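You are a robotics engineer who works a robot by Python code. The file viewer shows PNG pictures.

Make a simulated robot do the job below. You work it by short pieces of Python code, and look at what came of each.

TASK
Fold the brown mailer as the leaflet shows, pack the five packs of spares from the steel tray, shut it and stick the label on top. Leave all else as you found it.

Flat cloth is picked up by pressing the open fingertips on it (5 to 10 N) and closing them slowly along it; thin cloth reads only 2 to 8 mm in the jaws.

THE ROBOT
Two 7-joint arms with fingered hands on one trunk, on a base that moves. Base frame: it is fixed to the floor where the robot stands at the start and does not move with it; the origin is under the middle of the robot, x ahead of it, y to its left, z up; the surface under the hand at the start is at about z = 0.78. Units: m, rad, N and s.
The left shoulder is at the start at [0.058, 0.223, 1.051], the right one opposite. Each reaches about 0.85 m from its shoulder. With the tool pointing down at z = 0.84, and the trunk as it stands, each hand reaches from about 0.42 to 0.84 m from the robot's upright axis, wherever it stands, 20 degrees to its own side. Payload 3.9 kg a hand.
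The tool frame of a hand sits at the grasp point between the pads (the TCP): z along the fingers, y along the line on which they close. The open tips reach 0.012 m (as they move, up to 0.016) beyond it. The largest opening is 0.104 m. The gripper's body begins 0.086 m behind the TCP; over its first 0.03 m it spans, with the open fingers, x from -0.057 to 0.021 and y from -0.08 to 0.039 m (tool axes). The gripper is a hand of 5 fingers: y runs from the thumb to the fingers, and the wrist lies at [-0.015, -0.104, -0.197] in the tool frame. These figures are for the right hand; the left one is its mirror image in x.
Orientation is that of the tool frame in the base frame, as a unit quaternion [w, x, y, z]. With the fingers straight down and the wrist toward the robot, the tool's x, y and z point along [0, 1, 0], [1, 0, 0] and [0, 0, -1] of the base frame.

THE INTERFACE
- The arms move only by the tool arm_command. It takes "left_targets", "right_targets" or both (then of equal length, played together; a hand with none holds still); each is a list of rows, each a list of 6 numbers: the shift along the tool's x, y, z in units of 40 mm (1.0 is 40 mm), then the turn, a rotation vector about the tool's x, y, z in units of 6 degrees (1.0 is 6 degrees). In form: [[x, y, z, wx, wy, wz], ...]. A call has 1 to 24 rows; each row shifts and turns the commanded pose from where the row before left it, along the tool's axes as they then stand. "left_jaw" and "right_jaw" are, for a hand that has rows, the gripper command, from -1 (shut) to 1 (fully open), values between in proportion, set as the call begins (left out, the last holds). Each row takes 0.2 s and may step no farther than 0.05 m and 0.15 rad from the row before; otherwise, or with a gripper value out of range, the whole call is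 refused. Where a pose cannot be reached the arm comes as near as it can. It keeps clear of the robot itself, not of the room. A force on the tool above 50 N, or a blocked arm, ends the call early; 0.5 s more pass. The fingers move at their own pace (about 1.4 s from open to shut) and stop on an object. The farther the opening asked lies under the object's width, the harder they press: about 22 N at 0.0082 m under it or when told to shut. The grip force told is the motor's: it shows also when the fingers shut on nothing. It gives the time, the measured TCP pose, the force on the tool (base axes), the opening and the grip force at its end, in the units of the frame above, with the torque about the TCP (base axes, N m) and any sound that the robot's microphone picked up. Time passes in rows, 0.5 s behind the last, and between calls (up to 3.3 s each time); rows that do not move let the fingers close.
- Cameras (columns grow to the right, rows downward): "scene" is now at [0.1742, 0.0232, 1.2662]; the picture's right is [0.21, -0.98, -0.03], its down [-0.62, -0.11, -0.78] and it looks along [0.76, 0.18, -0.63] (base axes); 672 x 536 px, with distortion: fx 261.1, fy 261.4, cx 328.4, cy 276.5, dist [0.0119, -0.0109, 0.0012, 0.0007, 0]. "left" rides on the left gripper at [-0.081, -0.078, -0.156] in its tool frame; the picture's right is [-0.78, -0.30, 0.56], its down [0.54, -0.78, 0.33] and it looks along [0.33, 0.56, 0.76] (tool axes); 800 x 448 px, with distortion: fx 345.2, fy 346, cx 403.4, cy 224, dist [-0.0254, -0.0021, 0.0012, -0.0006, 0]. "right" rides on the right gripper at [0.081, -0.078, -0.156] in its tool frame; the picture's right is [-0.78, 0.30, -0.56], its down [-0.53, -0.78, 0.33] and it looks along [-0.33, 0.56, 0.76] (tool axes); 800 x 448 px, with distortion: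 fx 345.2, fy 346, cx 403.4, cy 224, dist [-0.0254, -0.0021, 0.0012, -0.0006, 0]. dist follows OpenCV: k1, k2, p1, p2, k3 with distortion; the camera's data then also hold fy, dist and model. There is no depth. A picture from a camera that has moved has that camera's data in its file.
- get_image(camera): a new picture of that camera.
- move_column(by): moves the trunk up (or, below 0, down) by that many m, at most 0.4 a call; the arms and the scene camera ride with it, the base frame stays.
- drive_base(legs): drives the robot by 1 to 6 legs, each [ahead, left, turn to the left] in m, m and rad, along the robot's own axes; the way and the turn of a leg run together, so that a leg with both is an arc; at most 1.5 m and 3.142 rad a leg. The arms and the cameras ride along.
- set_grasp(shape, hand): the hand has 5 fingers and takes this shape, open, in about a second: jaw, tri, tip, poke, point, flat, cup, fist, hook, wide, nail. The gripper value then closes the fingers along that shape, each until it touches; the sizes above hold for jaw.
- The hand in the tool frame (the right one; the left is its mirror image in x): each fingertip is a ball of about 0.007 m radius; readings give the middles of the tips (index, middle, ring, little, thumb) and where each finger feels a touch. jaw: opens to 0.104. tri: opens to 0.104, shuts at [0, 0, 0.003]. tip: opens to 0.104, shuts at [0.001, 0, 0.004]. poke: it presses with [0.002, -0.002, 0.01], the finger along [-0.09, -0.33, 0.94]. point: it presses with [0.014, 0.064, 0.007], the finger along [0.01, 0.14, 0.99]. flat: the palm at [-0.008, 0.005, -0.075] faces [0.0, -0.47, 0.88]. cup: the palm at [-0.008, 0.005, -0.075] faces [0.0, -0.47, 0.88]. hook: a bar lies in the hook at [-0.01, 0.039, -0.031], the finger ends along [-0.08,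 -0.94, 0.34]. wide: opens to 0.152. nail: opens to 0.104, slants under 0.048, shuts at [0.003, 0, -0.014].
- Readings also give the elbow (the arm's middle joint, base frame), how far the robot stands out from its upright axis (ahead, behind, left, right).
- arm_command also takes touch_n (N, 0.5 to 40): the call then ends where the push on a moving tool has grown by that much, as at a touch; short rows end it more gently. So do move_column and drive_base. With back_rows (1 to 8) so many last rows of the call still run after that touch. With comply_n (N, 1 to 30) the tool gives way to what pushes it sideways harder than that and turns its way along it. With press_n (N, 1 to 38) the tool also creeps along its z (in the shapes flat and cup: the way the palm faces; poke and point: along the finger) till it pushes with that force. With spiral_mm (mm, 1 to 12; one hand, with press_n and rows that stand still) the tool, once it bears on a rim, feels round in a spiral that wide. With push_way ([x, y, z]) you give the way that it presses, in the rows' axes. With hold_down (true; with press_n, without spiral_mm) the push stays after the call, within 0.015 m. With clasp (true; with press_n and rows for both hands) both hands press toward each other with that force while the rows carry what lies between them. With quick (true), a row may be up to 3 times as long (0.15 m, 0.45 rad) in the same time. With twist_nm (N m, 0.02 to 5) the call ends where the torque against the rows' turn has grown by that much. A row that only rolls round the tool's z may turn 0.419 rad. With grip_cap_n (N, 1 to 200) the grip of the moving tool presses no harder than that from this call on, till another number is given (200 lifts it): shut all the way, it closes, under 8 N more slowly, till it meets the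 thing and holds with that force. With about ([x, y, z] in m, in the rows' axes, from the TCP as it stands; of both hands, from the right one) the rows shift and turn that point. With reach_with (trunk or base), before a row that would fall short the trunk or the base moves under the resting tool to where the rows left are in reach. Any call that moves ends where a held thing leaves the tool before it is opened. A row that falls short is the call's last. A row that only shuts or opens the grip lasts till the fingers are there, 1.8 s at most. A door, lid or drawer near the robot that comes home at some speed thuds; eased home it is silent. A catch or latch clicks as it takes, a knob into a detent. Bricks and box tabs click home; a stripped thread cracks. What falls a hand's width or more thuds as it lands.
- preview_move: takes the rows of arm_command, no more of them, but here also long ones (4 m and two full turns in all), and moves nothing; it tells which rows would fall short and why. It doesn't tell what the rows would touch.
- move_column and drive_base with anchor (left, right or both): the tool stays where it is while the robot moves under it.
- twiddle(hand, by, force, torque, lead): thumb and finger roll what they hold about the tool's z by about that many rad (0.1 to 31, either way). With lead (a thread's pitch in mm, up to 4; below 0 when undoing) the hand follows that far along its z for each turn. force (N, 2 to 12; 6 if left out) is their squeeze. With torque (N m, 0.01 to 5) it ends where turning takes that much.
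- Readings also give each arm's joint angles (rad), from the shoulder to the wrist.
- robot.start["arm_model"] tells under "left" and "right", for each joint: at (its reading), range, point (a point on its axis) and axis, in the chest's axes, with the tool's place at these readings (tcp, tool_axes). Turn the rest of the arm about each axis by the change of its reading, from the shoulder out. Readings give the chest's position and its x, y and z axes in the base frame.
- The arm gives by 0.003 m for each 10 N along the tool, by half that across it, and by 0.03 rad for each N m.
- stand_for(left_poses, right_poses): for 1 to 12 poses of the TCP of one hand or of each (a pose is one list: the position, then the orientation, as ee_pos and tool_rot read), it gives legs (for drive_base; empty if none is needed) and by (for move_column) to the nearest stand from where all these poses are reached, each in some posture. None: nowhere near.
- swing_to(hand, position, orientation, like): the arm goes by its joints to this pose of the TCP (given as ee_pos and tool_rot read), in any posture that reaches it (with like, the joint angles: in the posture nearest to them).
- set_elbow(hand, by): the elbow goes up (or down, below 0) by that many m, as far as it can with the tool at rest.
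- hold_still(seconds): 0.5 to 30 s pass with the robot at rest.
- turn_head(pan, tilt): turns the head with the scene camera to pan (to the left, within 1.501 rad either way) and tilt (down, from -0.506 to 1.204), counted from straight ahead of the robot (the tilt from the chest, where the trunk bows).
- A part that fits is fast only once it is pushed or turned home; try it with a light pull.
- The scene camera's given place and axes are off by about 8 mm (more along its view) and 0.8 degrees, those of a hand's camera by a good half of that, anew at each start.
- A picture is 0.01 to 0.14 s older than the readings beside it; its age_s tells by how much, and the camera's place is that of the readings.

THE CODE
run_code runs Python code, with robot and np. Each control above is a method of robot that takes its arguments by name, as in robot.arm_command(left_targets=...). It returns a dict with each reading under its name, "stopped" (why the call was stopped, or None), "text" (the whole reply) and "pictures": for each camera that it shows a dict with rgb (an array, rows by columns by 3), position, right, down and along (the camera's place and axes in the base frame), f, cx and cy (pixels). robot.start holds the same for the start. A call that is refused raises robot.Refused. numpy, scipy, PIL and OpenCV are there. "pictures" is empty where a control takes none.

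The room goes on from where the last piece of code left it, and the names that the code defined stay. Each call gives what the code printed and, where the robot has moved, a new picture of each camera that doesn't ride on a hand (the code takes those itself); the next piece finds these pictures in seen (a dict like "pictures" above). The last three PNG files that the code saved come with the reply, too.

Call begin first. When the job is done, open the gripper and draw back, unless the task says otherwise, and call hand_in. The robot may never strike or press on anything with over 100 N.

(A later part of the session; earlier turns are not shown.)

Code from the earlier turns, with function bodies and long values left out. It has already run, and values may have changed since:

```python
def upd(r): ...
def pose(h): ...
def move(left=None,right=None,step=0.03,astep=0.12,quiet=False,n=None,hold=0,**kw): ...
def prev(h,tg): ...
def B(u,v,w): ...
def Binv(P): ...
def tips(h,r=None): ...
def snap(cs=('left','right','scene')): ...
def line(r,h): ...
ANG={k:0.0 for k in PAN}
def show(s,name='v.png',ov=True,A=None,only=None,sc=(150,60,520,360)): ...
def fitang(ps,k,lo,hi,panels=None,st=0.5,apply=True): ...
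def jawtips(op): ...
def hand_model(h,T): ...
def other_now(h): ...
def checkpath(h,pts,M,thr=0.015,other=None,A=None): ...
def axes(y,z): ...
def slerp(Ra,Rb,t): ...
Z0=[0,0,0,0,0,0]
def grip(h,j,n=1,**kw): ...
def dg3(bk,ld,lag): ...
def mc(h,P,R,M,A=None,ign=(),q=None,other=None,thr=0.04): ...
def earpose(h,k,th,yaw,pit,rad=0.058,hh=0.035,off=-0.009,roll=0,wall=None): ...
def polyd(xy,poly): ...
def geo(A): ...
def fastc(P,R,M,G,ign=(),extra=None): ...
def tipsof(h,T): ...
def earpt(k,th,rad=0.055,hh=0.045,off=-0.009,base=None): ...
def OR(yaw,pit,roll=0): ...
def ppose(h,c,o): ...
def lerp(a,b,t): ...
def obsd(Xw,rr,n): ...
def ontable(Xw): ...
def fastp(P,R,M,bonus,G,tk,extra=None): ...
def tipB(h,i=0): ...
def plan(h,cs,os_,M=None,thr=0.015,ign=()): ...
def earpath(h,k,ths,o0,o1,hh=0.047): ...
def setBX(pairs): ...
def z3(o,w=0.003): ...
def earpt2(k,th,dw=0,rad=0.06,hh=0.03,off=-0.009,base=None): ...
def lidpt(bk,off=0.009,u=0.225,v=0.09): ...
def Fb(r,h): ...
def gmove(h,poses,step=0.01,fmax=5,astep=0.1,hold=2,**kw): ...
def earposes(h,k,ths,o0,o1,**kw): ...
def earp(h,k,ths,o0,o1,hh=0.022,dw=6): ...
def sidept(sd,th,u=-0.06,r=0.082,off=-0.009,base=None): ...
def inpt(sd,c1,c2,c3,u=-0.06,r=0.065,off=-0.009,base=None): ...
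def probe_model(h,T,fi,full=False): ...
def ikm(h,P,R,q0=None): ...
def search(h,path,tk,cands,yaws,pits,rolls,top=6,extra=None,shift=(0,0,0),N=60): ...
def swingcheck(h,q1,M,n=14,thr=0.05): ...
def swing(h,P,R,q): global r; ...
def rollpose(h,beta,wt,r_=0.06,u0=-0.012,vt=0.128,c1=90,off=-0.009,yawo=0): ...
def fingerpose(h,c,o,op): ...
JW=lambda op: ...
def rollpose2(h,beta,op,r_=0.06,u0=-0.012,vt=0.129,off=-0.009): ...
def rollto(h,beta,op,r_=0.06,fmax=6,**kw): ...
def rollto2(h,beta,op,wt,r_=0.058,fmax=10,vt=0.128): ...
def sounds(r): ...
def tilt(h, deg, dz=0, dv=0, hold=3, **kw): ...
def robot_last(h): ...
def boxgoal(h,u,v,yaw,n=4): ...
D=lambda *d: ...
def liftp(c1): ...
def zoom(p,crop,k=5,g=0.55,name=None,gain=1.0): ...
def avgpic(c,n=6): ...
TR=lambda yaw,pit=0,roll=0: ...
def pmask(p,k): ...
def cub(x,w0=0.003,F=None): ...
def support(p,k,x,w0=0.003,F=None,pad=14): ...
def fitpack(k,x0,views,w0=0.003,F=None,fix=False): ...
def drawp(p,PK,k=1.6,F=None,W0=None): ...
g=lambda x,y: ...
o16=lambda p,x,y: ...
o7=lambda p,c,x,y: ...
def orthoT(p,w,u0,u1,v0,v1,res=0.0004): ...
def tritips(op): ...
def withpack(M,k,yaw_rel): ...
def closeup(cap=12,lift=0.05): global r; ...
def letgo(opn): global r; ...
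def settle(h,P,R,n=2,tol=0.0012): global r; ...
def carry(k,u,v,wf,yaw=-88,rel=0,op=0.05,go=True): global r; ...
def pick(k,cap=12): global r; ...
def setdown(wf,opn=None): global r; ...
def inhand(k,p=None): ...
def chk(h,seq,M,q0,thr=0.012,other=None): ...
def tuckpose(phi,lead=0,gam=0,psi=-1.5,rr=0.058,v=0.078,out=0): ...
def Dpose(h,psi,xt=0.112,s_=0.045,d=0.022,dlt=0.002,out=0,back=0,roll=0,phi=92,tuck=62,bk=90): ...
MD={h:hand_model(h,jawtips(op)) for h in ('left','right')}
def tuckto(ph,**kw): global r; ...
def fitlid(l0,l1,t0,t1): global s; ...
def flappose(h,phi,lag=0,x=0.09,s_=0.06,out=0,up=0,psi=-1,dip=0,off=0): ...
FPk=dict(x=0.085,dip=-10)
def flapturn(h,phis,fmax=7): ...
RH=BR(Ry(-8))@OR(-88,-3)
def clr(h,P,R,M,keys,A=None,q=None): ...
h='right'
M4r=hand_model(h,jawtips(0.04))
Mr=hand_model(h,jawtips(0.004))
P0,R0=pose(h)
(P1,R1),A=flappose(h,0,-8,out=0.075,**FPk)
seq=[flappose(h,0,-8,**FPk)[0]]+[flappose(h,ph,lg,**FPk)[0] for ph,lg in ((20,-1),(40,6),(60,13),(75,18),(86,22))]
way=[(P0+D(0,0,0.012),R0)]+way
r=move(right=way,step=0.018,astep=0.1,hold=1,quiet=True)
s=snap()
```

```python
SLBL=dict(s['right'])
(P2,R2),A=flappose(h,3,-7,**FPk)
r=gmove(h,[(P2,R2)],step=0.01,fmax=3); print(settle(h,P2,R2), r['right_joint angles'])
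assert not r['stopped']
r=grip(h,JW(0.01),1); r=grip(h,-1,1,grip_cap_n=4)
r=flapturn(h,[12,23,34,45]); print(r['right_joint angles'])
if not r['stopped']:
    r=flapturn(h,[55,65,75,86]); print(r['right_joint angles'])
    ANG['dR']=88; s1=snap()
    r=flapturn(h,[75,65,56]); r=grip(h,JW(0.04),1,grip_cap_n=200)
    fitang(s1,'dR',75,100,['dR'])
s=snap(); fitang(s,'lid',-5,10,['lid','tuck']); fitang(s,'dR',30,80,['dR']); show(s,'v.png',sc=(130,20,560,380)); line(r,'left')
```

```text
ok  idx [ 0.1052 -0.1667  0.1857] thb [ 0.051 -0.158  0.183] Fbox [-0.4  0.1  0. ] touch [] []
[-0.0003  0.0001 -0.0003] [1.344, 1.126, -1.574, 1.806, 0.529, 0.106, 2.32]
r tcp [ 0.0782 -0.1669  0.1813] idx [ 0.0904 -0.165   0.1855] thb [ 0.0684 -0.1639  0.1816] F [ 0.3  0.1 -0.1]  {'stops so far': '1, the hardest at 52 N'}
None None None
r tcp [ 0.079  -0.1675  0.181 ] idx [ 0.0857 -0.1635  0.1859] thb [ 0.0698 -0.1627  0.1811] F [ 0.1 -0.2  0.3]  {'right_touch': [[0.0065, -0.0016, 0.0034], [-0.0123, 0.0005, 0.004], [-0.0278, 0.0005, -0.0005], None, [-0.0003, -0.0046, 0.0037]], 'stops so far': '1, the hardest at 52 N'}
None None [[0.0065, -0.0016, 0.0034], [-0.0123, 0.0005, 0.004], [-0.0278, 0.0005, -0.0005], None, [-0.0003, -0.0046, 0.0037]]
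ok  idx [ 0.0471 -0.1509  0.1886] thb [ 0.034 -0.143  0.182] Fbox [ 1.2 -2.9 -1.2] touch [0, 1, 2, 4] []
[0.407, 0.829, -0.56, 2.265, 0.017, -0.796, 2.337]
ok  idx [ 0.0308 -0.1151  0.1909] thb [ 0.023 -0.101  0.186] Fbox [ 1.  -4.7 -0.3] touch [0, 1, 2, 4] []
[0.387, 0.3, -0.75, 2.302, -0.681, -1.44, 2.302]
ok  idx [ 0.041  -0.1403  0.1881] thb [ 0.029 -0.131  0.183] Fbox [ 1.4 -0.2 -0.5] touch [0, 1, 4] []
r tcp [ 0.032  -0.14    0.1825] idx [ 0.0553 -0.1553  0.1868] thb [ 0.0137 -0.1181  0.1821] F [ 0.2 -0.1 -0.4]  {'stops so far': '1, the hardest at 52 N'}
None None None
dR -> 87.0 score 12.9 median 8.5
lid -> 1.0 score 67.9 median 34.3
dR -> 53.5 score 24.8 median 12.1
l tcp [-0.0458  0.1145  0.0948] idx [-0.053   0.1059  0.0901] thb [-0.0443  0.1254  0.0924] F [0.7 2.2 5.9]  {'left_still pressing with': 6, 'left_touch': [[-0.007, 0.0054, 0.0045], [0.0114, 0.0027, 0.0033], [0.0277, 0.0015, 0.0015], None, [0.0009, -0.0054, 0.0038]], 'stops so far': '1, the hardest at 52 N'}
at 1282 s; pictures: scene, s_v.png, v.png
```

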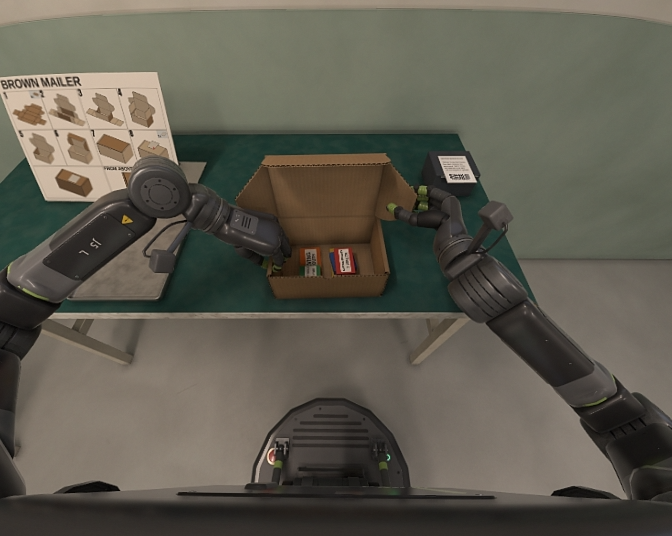

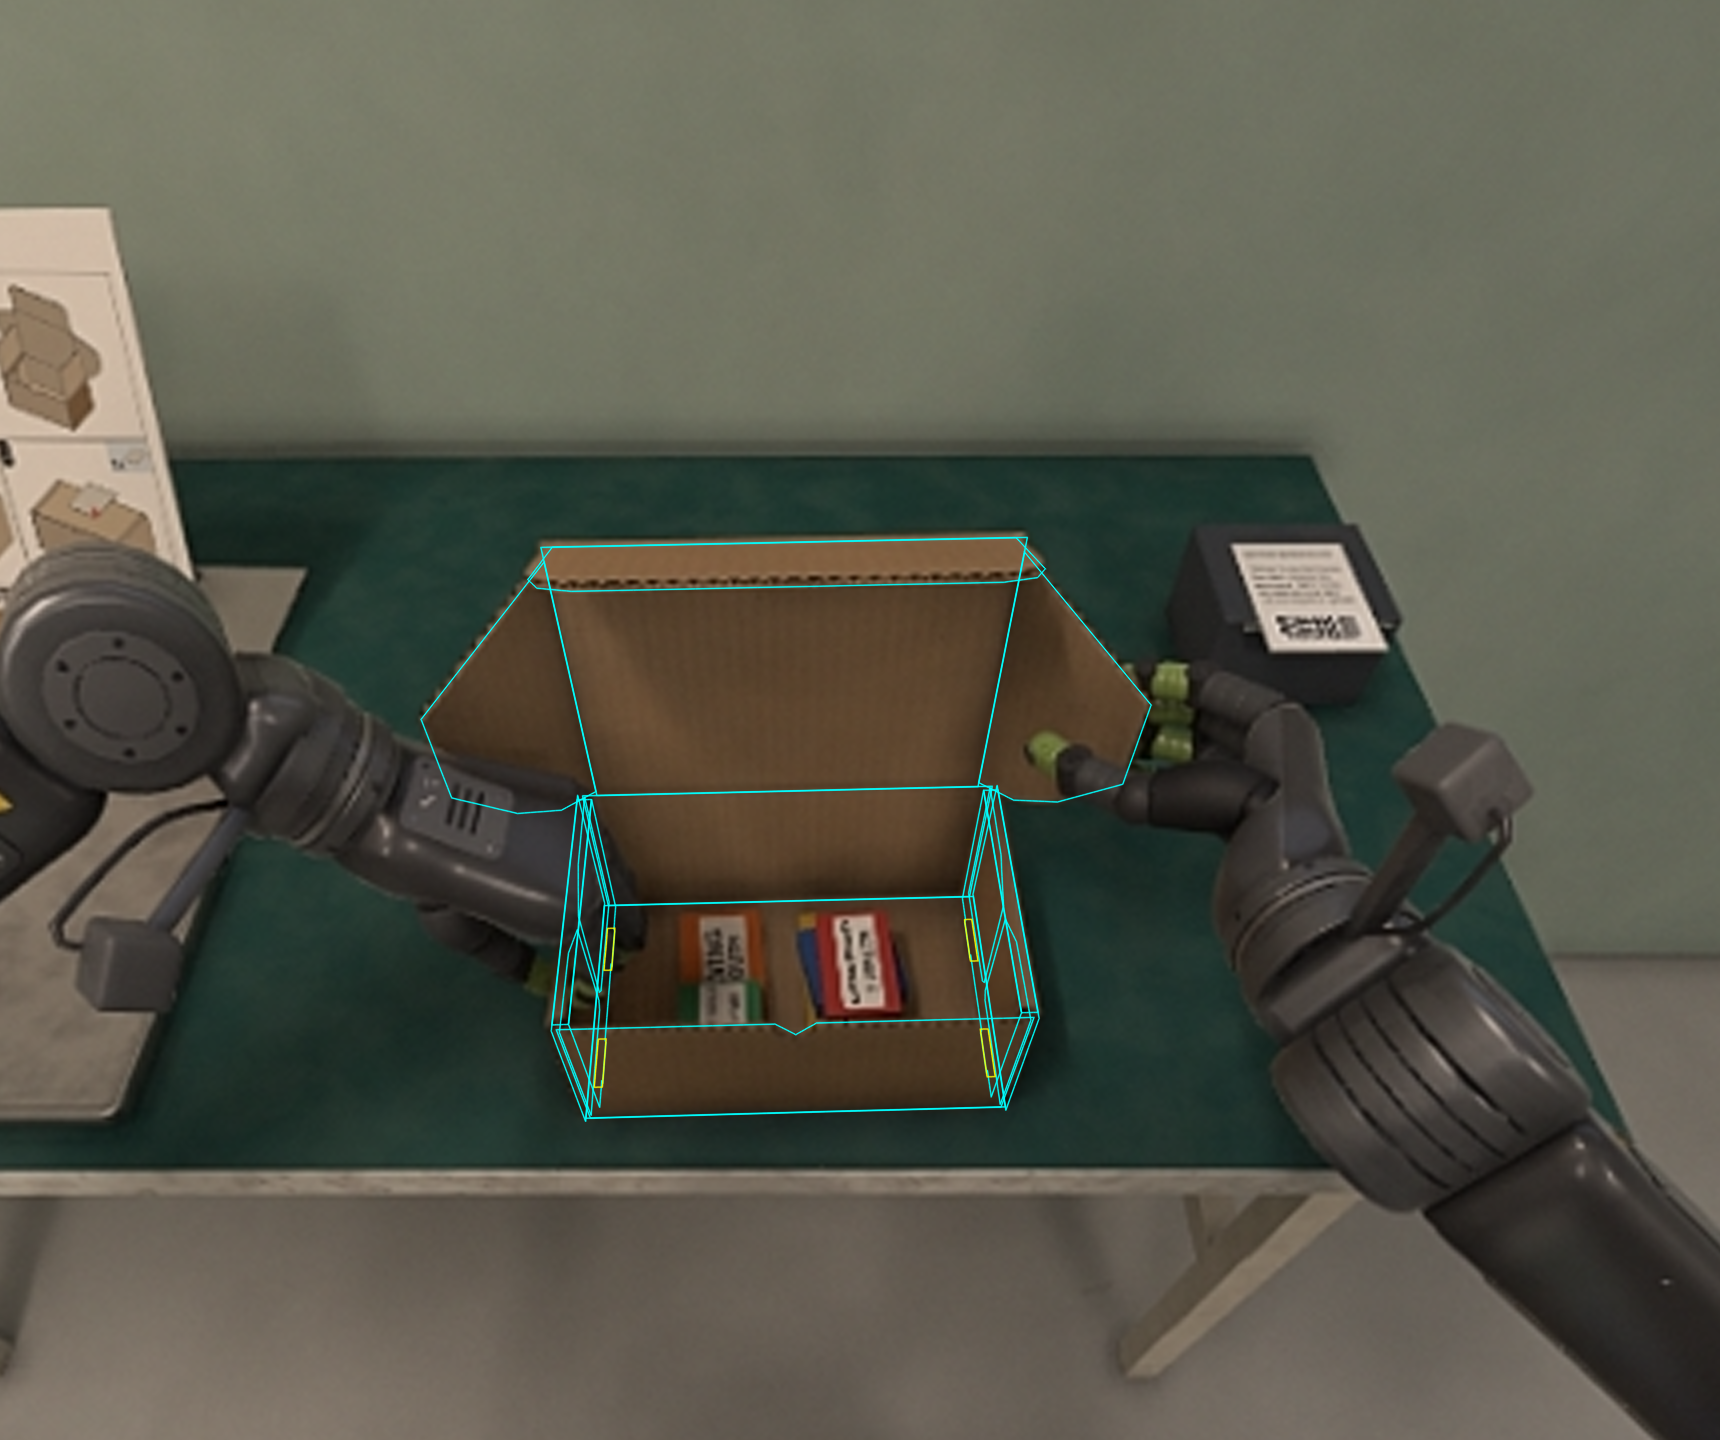

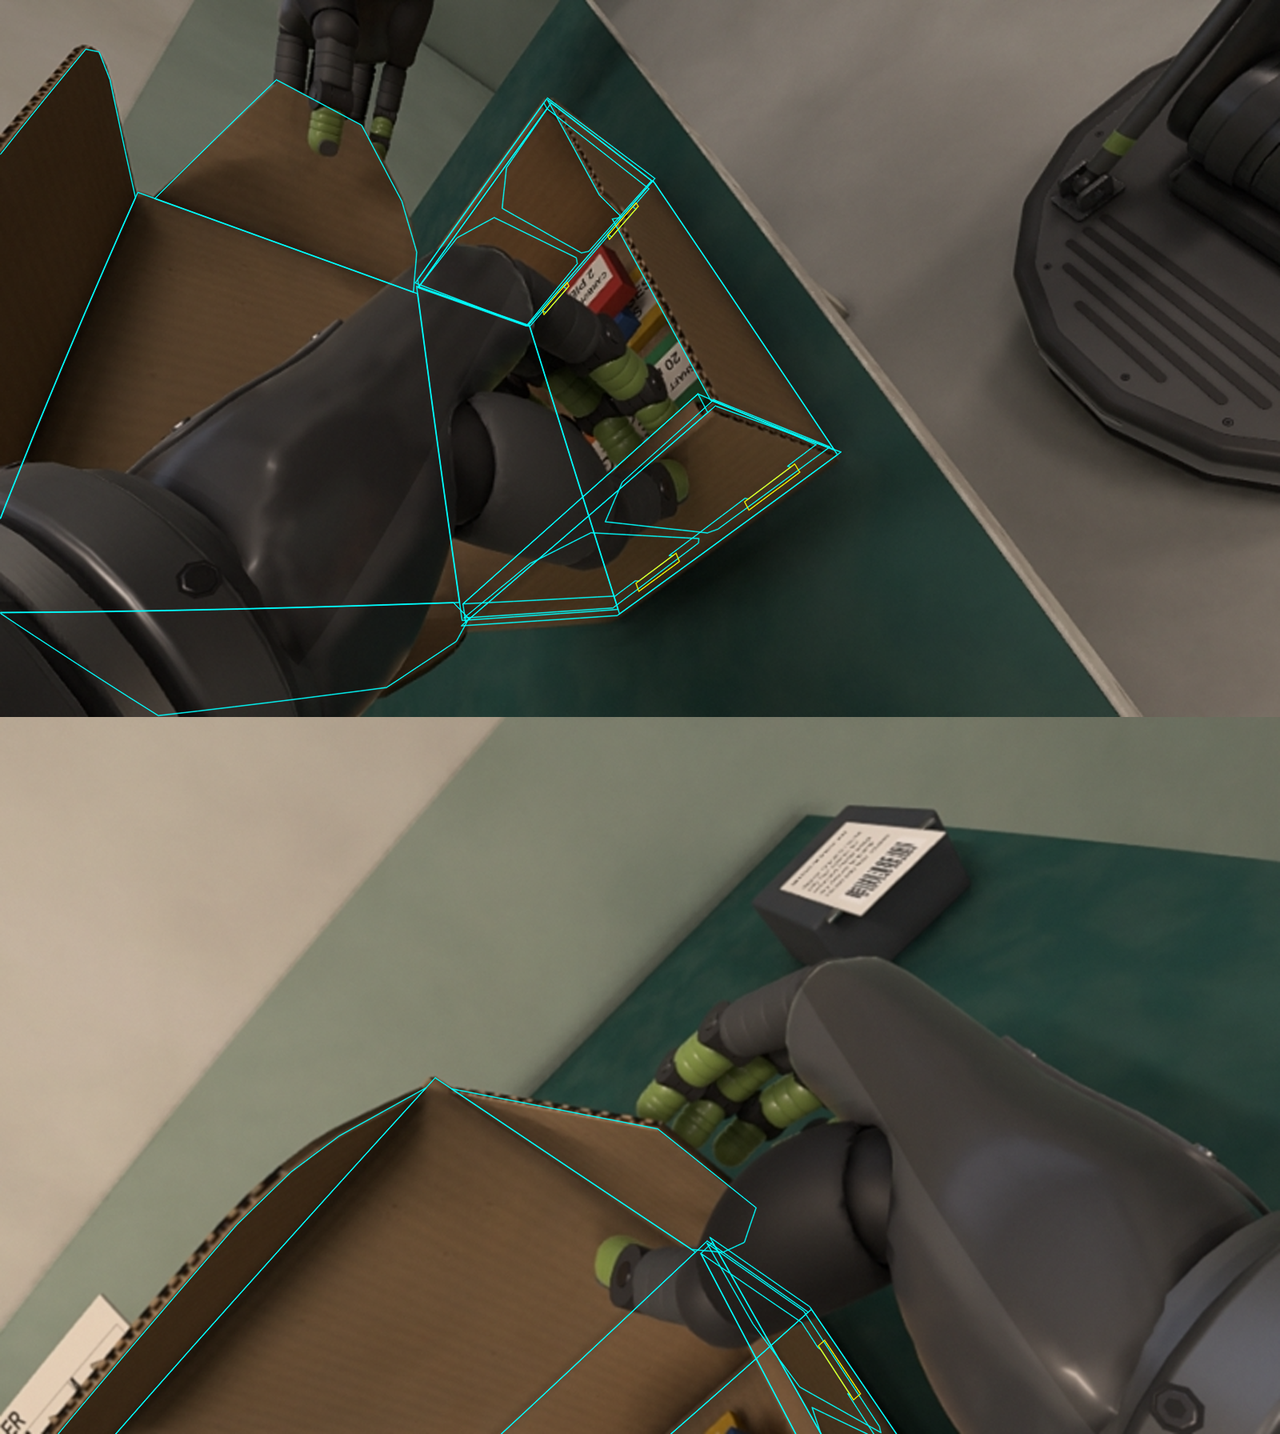

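```python
(P3,R3),A=flappose('right',56,11,out=0.05,**FPk)
r=gmove('right',[(P3,R3)],step=0.012,fmax=3,hold=1)
r=grip('left',JW(0.04),1,grip_cap_n=200)
P0,R0=pose('left'); r=gmove('left',[(P0+D(-0.003,0,0.033),R0)],step=0.008,fmax=4,hold=1)
def Dapp(h,phi,xt=0.113,s_=0.045,ex=0):
    p=np.radians(phi); fwd=s_*np.sin(p)-0.009*np.cos(p); ow=s_*np.cos(p)+0.009*np.sin(p)
    (P,R),A,op=Dpose(h,0,xt=xt,s_=s_,out=ow-0.009+ex,back=s_-fwd+0.002,dlt=0.0,bk=89.5,tuck=68.5); A=dict(A,dL=phi,dR=phi)
    return (P,R),A
print(Dpose('left',0)[2])
for h in ('left','right'):
    q=chk(h,[('o',*Dapp(h,53,ex=0.04))]+[(ph,*Dapp(h,ph)) for ph in (53,65,78,90)],MD[h],[1.66,0.81,-2.05,1.34,0.47,0.97,2.57],thr=0.008)
    q=chk(h,[(ps,*Dpose(h,ps,xt=np.interp(ps,[0,57],[0.113,0.104]),tuck=68.5)[:2]) for ps in (0,15,30,45,57,62)],MD[h],q,thr=0.012)
```

```text
ok  idx [ 0.0177 -0.1917  0.1993] thb [-0.023 -0.154  0.195] Fbox [ 0.5 -0.6 -0.5] touch [] []
l tcp [-0.0463  0.1151  0.0943] idx [-0.0549  0.0879  0.0903] thb [-0.0421  0.1425  0.0917] F [-0.1  0.4  1.3]  {'stops so far': '1, the hardest at 52 N'}
None None None
ok  idx [-0.0573  0.0871  0.1231] thb [-0.045  0.142  0.124] Fbox [-0.9 -0.  -0.4] touch [] []
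0.045118850203546425
  o [ 1.65  0.82 -2.08  1.12  0.42  1.22  2.65]  
  53 [ 1.65  0.78 -2.07  1.19  0.44  1.12  2.63]  thumb3/dL:1
  65 [ 1.66  0.8  -2.07  1.23  0.45  1.09  2.62]  thumb3/dL:1
  78 [ 1.66  0.8  -2.06  1.27  0.45  1.05  2.6 ]  thumb3/dL:0 middle3/lid:3 index3/lid:4 ring3/lid:6
  90 [ 1.66  0.8  -2.06  1.3   0.46  1.02  2.59]  thumb3/dL:-1 middle3/lid:1 index3/lid:1 ring3/lid:4
  0 [ 1.66  0.82 -2.05  1.35  0.47  0.97  2.56]  middle3/lid:-1 index3/lid:-1 thumb3/dL:-1 ring3/lid:2 little3/lid:9 little3/dL:10
  15 [ 1.6   0.9  -1.98  1.46  0.44  0.94  2.27]  middle3/lid:-1 index3/lid:-1 thumb3/dL:-1 ring3/lid:2 little3/lid:9 little3/dL:10
  30 [ 1.52  0.94 -1.91  1.53  0.41  0.93  1.98]  middle3/lid:-1 index3/lid:-1 thumb3/dL:-1 ring3/lid:2 little3/lid:9 little3/dL:10
  45 [ 1.43  0.97 -1.85  1.57  0.38  0.95  1.69]  middle3/lid:-1 index3/lid:-1 thumb3/dL:-1 ring3/lid:2 little3/lid:9 little3/dL:10
  57 [ 1.36  0.97 -1.8   1.57  0.35  0.97  1.46]  middle3/lid:-1 index3/lid:-1 thumb3/dL:-1 ring3/lid:2 thumb3/sL:9 thumb3/oL:9 little3/lid:9
  62 [ 1.33  0.97 -1.78  1.57  0.34  0.99  1.37]  thumb3/sL:-1 middle3/lid:-1 thumb3/oL:-1 index3/lid:-1 thumb3/dL:-1 thumb3/iL:0 thumb3/efL:2
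  o [ 1.63  0.7  -2.08  0.99  0.42  1.29  2.69]  
  53 [ 1.64  0.67 -2.06  1.07  0.44  1.19  2.66]  thumb3/dR:1
  65 [ 1.64  0.69 -2.06  1.13  0.44  1.15  2.65]  thumb3/dR:1
  78 [ 1.65  0.69 -2.06  1.17  0.44  1.11  2.64]  thumb3/dR:0 middle3/lid:3 index3/lid:4 ring3/lid:6
  90 [ 1.65  0.69 -2.06  1.2   0.44  1.08  2.63]  thumb3/dR:-1 middle3/lid:1 index3/lid:1 ring3/lid:4
  0 [ 1.65  0.72 -2.05  1.26  0.45  1.03  2.6 ]  middle3/lid:-1 index3/lid:-1 thumb3/dR:-1 ring3/lid:2 little3/lid:9 little3/dR:10
  15 [ 1.6   0.8  -1.98  1.37  0.42  0.99  2.31]  middle3/lid:-1 index3/lid:-1 thumb3/dR:-1 ring3/lid:2 little3/lid:9 little3/dR:10
  30 [ 1.53  0.85 -1.91  1.45  0.39  0.98  2.02]  middle3/lid:-1 index3/lid:-1 thumb3/dR:-1 ring3/lid:2 little3/lid:9 little3/dR:10
  45 [ 1.44  0.88 -1.84  1.49  0.35  0.99  1.74]  middle3/lid:-1 index3/lid:-1 thumb3/dR:-1 ring3/lid:2 little3/lid:9 little3/dR:10
  57 [ 1.37  0.89 -1.8   1.49  0.32  1.02  1.52]  middle3/lid:-1 index3/lid:-1 thumb3/dR:-1 ring3/lid:2 thumb3/sR:9 thumb3/oR:9 little3/lid:9
  62 [ 1.35  0.89 -1.78  1.49  0.3   1.03  1.42]  thumb3/sR:-1 middle3/lid:-1 thumb3/oR:-1 index3/lid:-1 thumb3/dR:-1 thumb3/iR:0 thumb3/efR:2
at 1288 s; pictures: scene
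```

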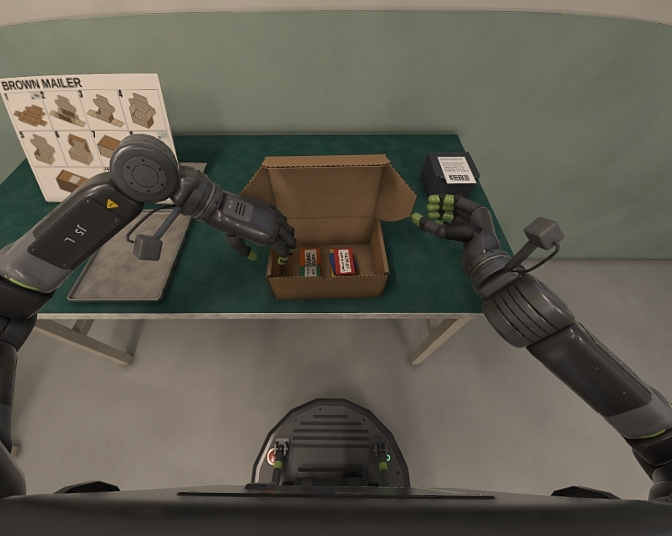

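```python
WAY={}
for h,sv in (('left',1),('right',-1)):
    P0,R0=pose(h); (P1,R1),A=Dapp(h,53,ex=0.05)
    if h=='left': w=[(B(-0.06,0.17,0.15),R0),(B(-0.04,0.24,0.18),slerp(R0,R1,0.35)),(B(0.03,0.25,0.205),slerp(R0,R1,0.8)),(P1,R1)]
    else: w=[(B(-0.015,-0.20,0.2),R0),(B(0.0,-0.25,0.205),slerp(R0,R1,0.35)),(B(0.04,-0.25,0.21),slerp(R0,R1,0.8)),(P1,R1)]
    WAY[h]=w; print(h,Binv(P1).round(3)); checkpath(h,w,MD[h],thr=0.018)
    _=prev(h,w+[Dapp(h,90)[0]]+[Dpose(h,ps,xt=np.interp(ps,[0,57],[0.113,0.104]))[0] for ps in (15,30,45,57)])
```

```text
left [0.077 0.178 0.209]
  4 [-0.056  0.184  0.156]  little1/dL:17 little2/dL:18
  5 [-0.052  0.198  0.162]  little1/dL:10 little2/dL:10 little3/dL:11
path checked, 2 remarks; end q [ 1.23  0.86 -1.29  1.1  -0.16  1.21  2.97]
every row is in reach
left fingertips at the last pose, as now bent (base frame): [[0.424, 0.336, 0.94], [0.438, 0.334, 0.931], [0.454, 0.335, 0.923], [0.472, 0.342, 0.921], [0.408, 0.367, 0.897]]
right [ 0.077 -0.178  0.209]
path checked, 0 remarks; end q [ 1.29  0.75 -1.35  0.97 -0.16  1.28  2.97]
every row is in reach
right fingertips at the last pose, as now bent (base frame): [[0.402, 0.167, 0.941], [0.416, 0.165, 0.932], [0.43, 0.16, 0.925], [0.446, 0.148, 0.923], [0.377, 0.143, 0.897]]
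at 1288 s; pictures: scene
```

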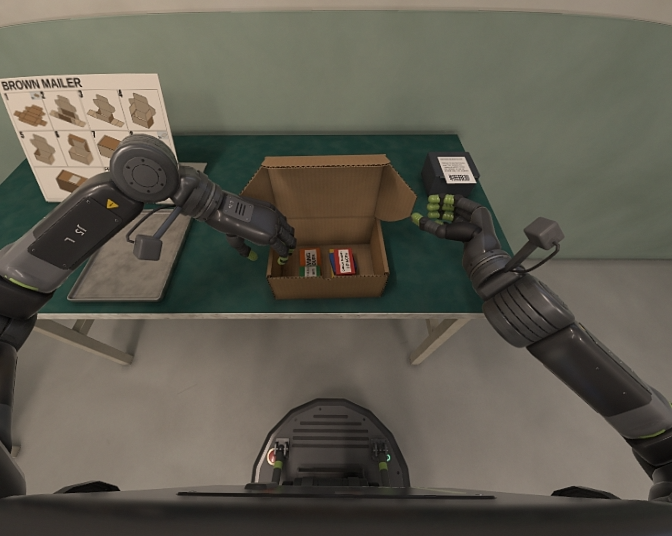

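```python
w=WAY['left']; w[0]=(B(-0.07,0.17,0.15),w[0][1]); w[1]=(B(-0.055,0.25,0.18),w[1][1])
for h in ('right','left'):
    r=move(**{h:WAY[h]},step=0.02,astep=0.1,hold=1,quiet=True,**{h+'_jaw':JW(0.045)}); print(r['stopped'],r[h+'_joint angles'],settle(h,*WAY[h][-1])); line(r,h)
print(r['left_opening'],r['right_opening'])
s=snap(); show(s,'v.png',sc=(130,20,560,380))
```

```text
None [1.23, 0.742, -1.204, 0.99, -0.258, 1.283, 3.023] [-0.0003  0.0003 -0.0004]
r tcp [ 0.077  -0.178   0.2091] idx [ 0.1008 -0.1598  0.2146] thb [ 0.0483 -0.191   0.21  ] F [-0.   0.1  0.4]  {'stops so far': '1, the hardest at 52 N'}
None [1.169, 0.874, -1.176, 1.14, -0.239, 1.196, 3.018] [ 0.0005 -0.0005 -0.0011]
l tcp [0.0779 0.1778 0.2084] idx [0.1016 0.1594 0.2136] thb [0.0507 0.1909 0.2078] F [0.3 0.2 0.1]  {'stops so far': '1, the hardest at 52 N'}
0.0452 0.0438
at 1303 s; pictures: scene, s_v.png, v.png
```

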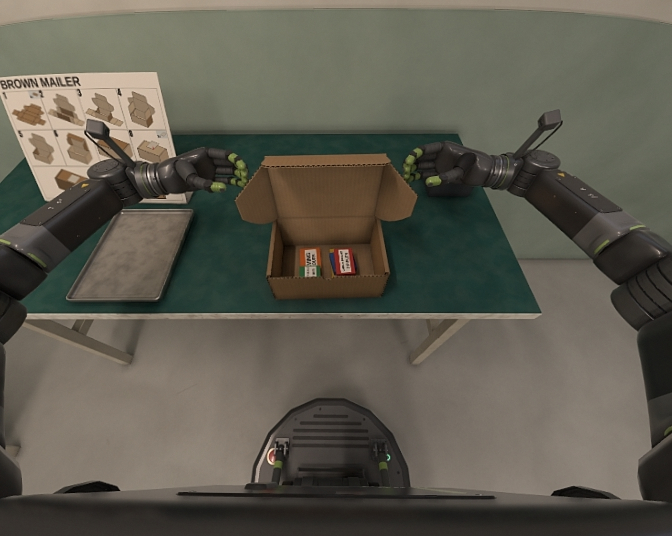

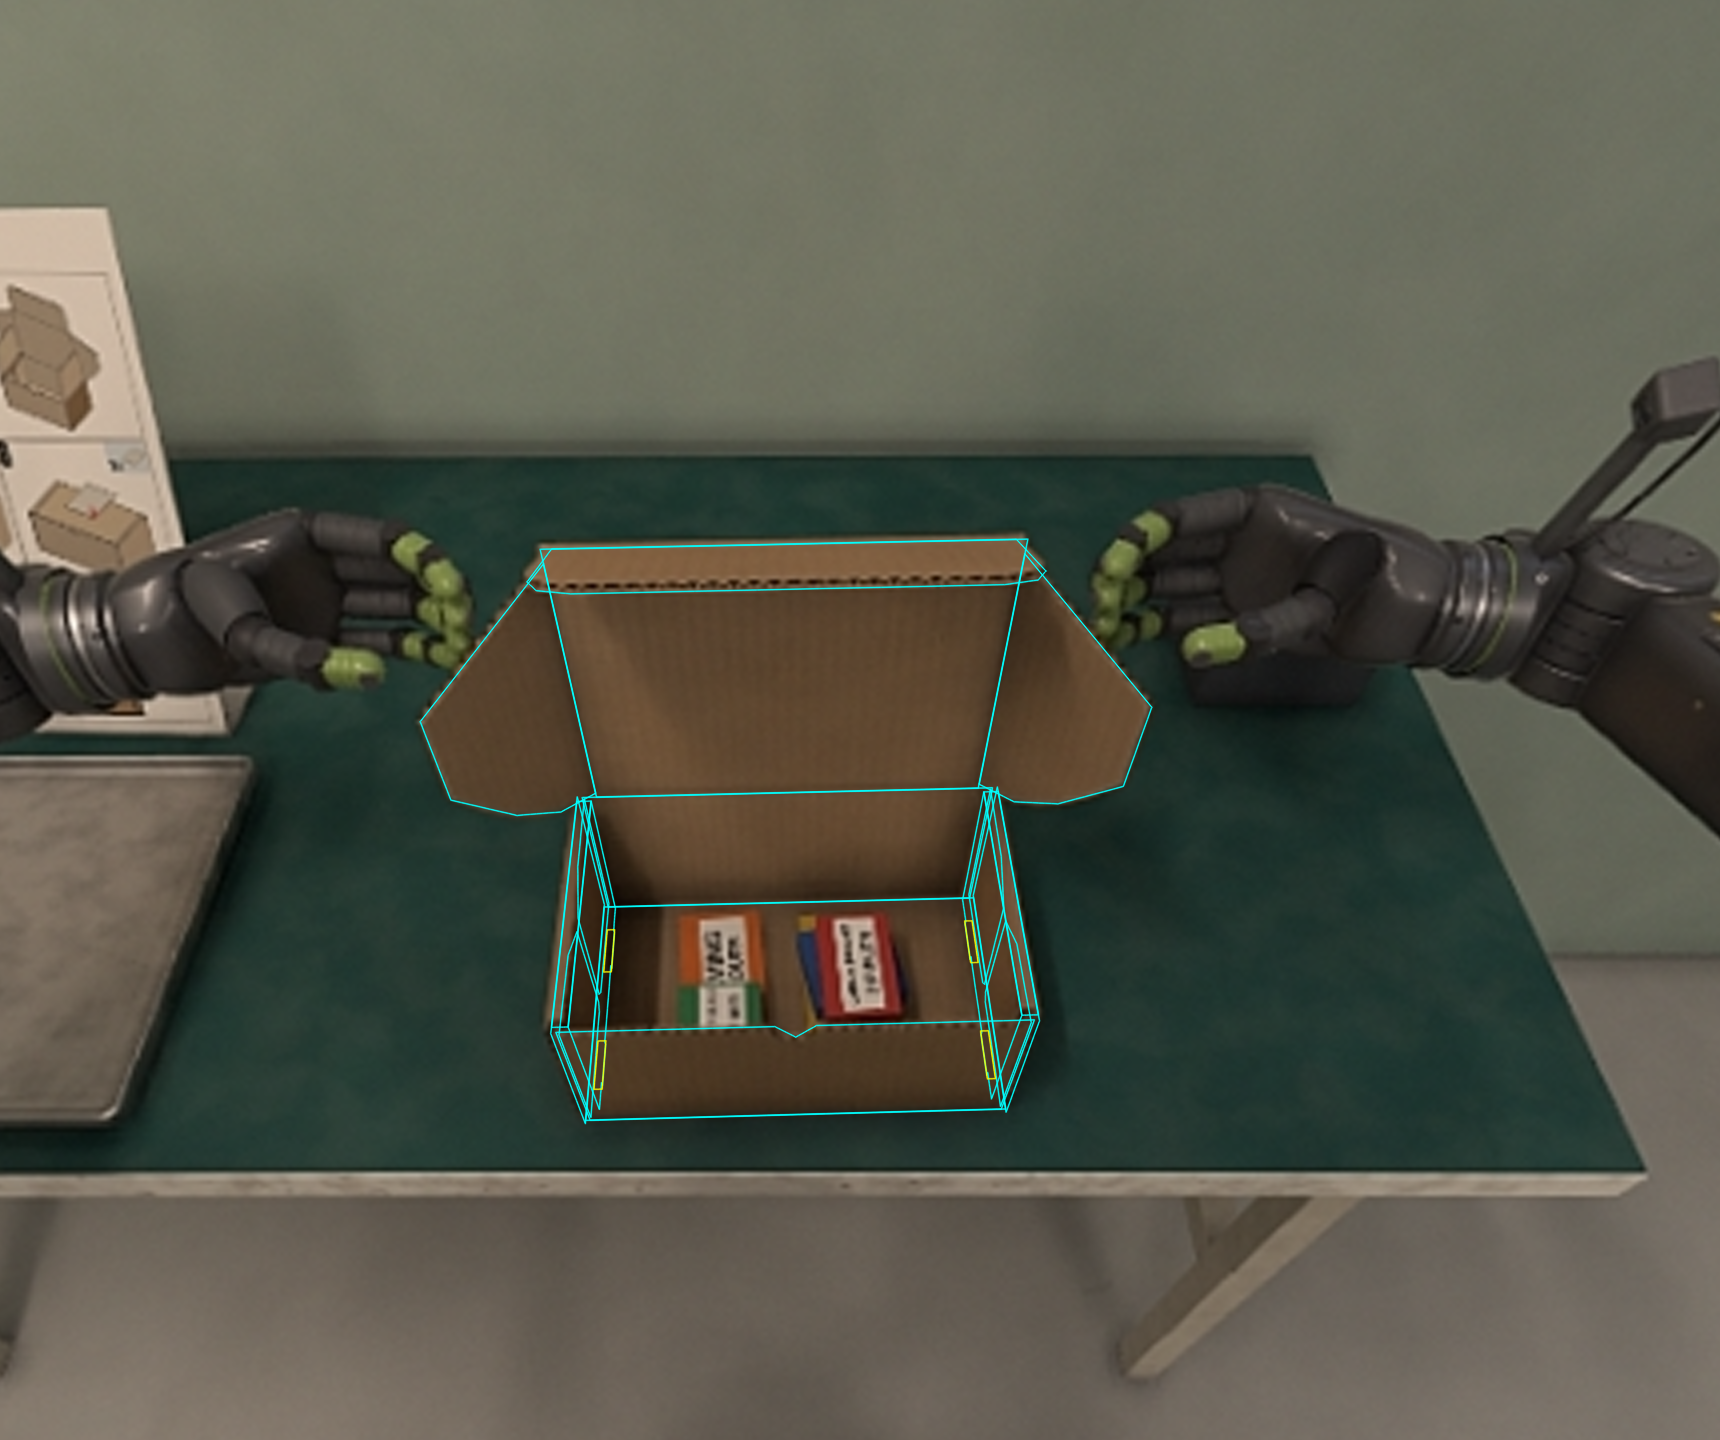

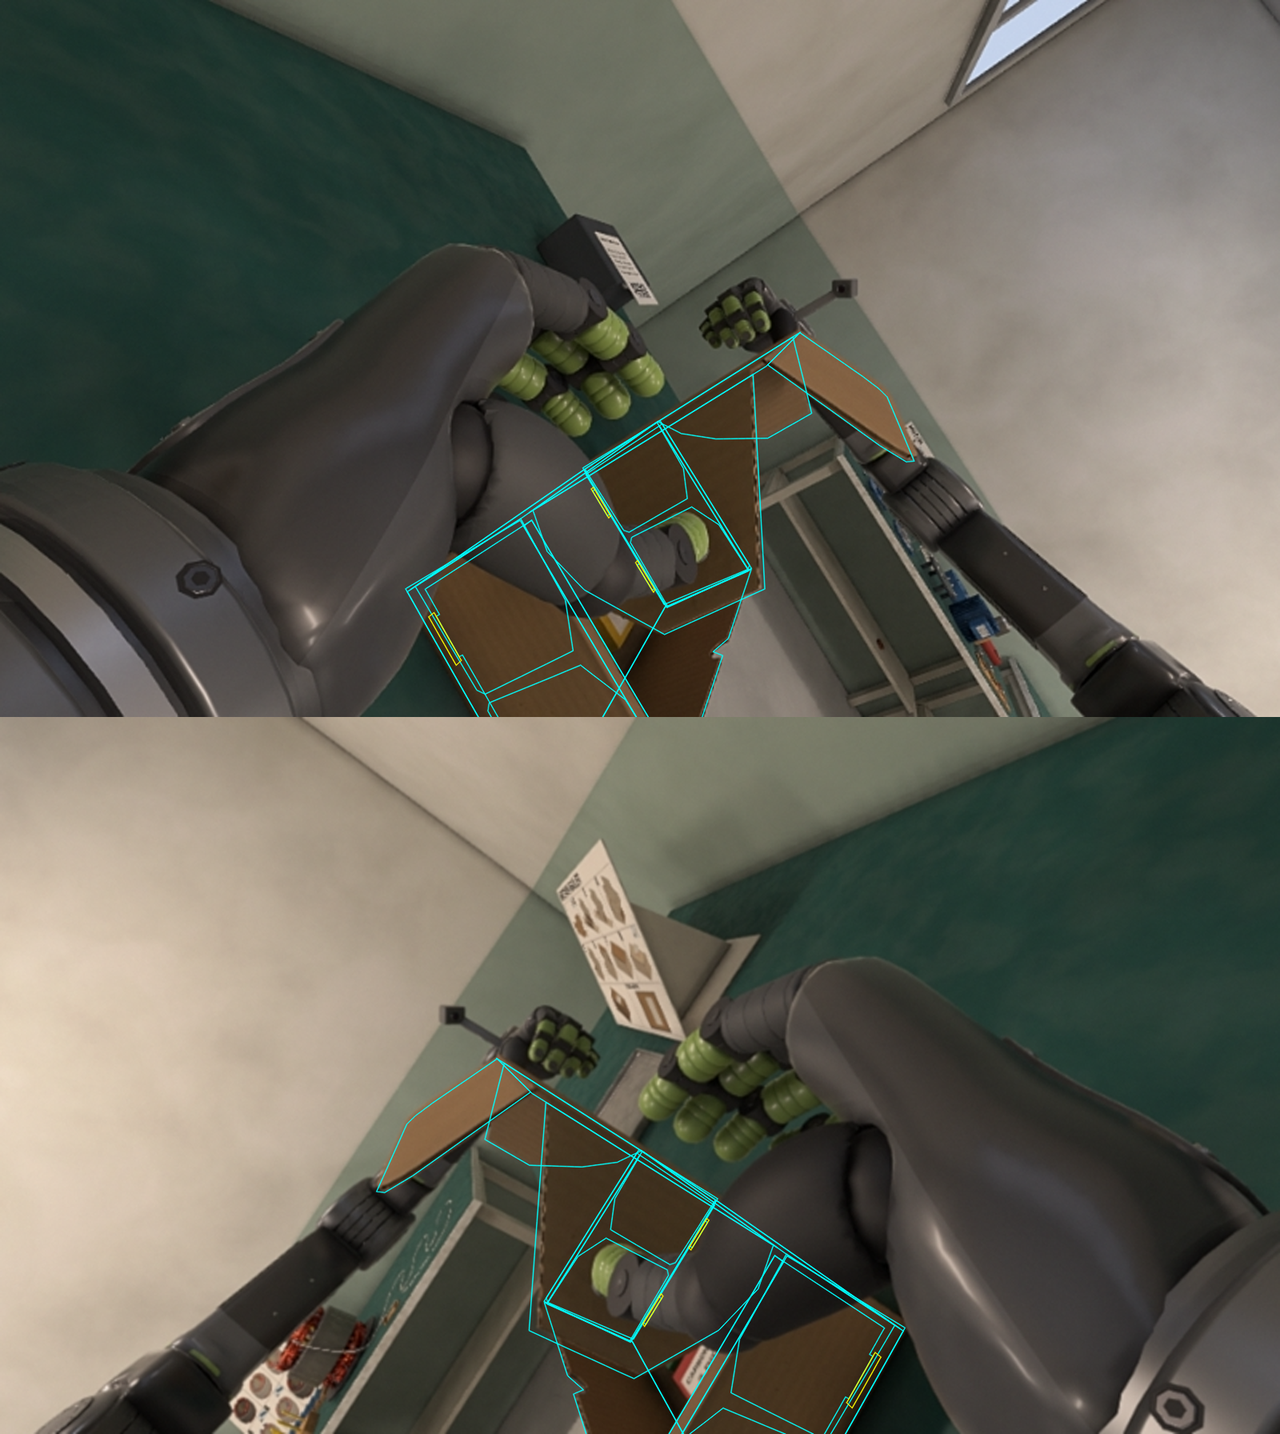

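```python
for h in ('left','right'):
    r=upd(robot.set_elbow(hand=h,by=0.07)); print(r['stopped'],r[h+'_joint angles'])
def both(f,args,step=0.005,fmax=7,hold=2,**kw):
    global r
    r=move(left=[f('left',a) for a in args],right=[f('right',a) for a in args],step=step,astep=0.06,hold=hold,quiet=True,touch_n=fmax,**kw)
    print(r['stopped'],sounds(r))
    for h in ('left','right'):
        T=tips(h,r); print(' ',h[0],'idx',Binv(T[0]).round(4),'thb',Binv(T[4]).round(4),'F',np.round(Fb(r,h),1),'touch',[i for i,t in enumerate(r.get(h+'_touch') or []) if t],np.round(r[h+'_joint angles'],2))
    return r
r=both(lambda h,a:Dapp(h,53,ex=a)[0],[0.006],step=0.01,fmax=3)
for h in ('left','right'): print(settle(h,*Dapp(h,53,ex=0.006)[0]))
r=both(lambda h,a:Dapp(h,a)[0],[53,62,71,80,90])
ANG.update(dL=90,dR=90); s=snap(); show(s,'v.png',sc=(130,20,560,380))
```

```text
None [1.574, 0.874, -1.913, 1.138, 0.284, 1.197, 2.726]
None [1.566, 0.742, -1.925, 0.988, 0.304, 1.288, 2.742]
None []
  l idx [0.1008 0.1131 0.2162] thb [0.0491 0.1436 0.2112] F [0.2 0.3 0.4] touch [4] [ 1.56  0.83 -1.88  1.21  0.3   1.09  2.71]
  r idx [ 0.1002 -0.1191  0.2152] thb [ 0.048  -0.151   0.2111] F [0.1 1.1 0.9] touch [] [ 1.57  0.72 -1.91  1.08  0.3   1.18  2.73]
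[ 0.0005 -0.0005  0.0004]
[0.0009 0.0002 0.001 ]
None []
  l idx [0.0854 0.0837 0.2166] thb [0.0335 0.1153 0.2109] F [-0.1  2.1  0.1] touch [4] [ 1.55  0.83 -1.87  1.31  0.3   0.99  2.68]
  r idx [ 0.0846 -0.0824  0.2133] thb [ 0.0331 -0.1133  0.2089] F [ 0.5 -2.2  0.3] touch [4] [ 1.57  0.72 -1.92  1.21  0.31  1.06  2.7 ]
at 1316 s; pictures: scene, s_v.png, v.png
```

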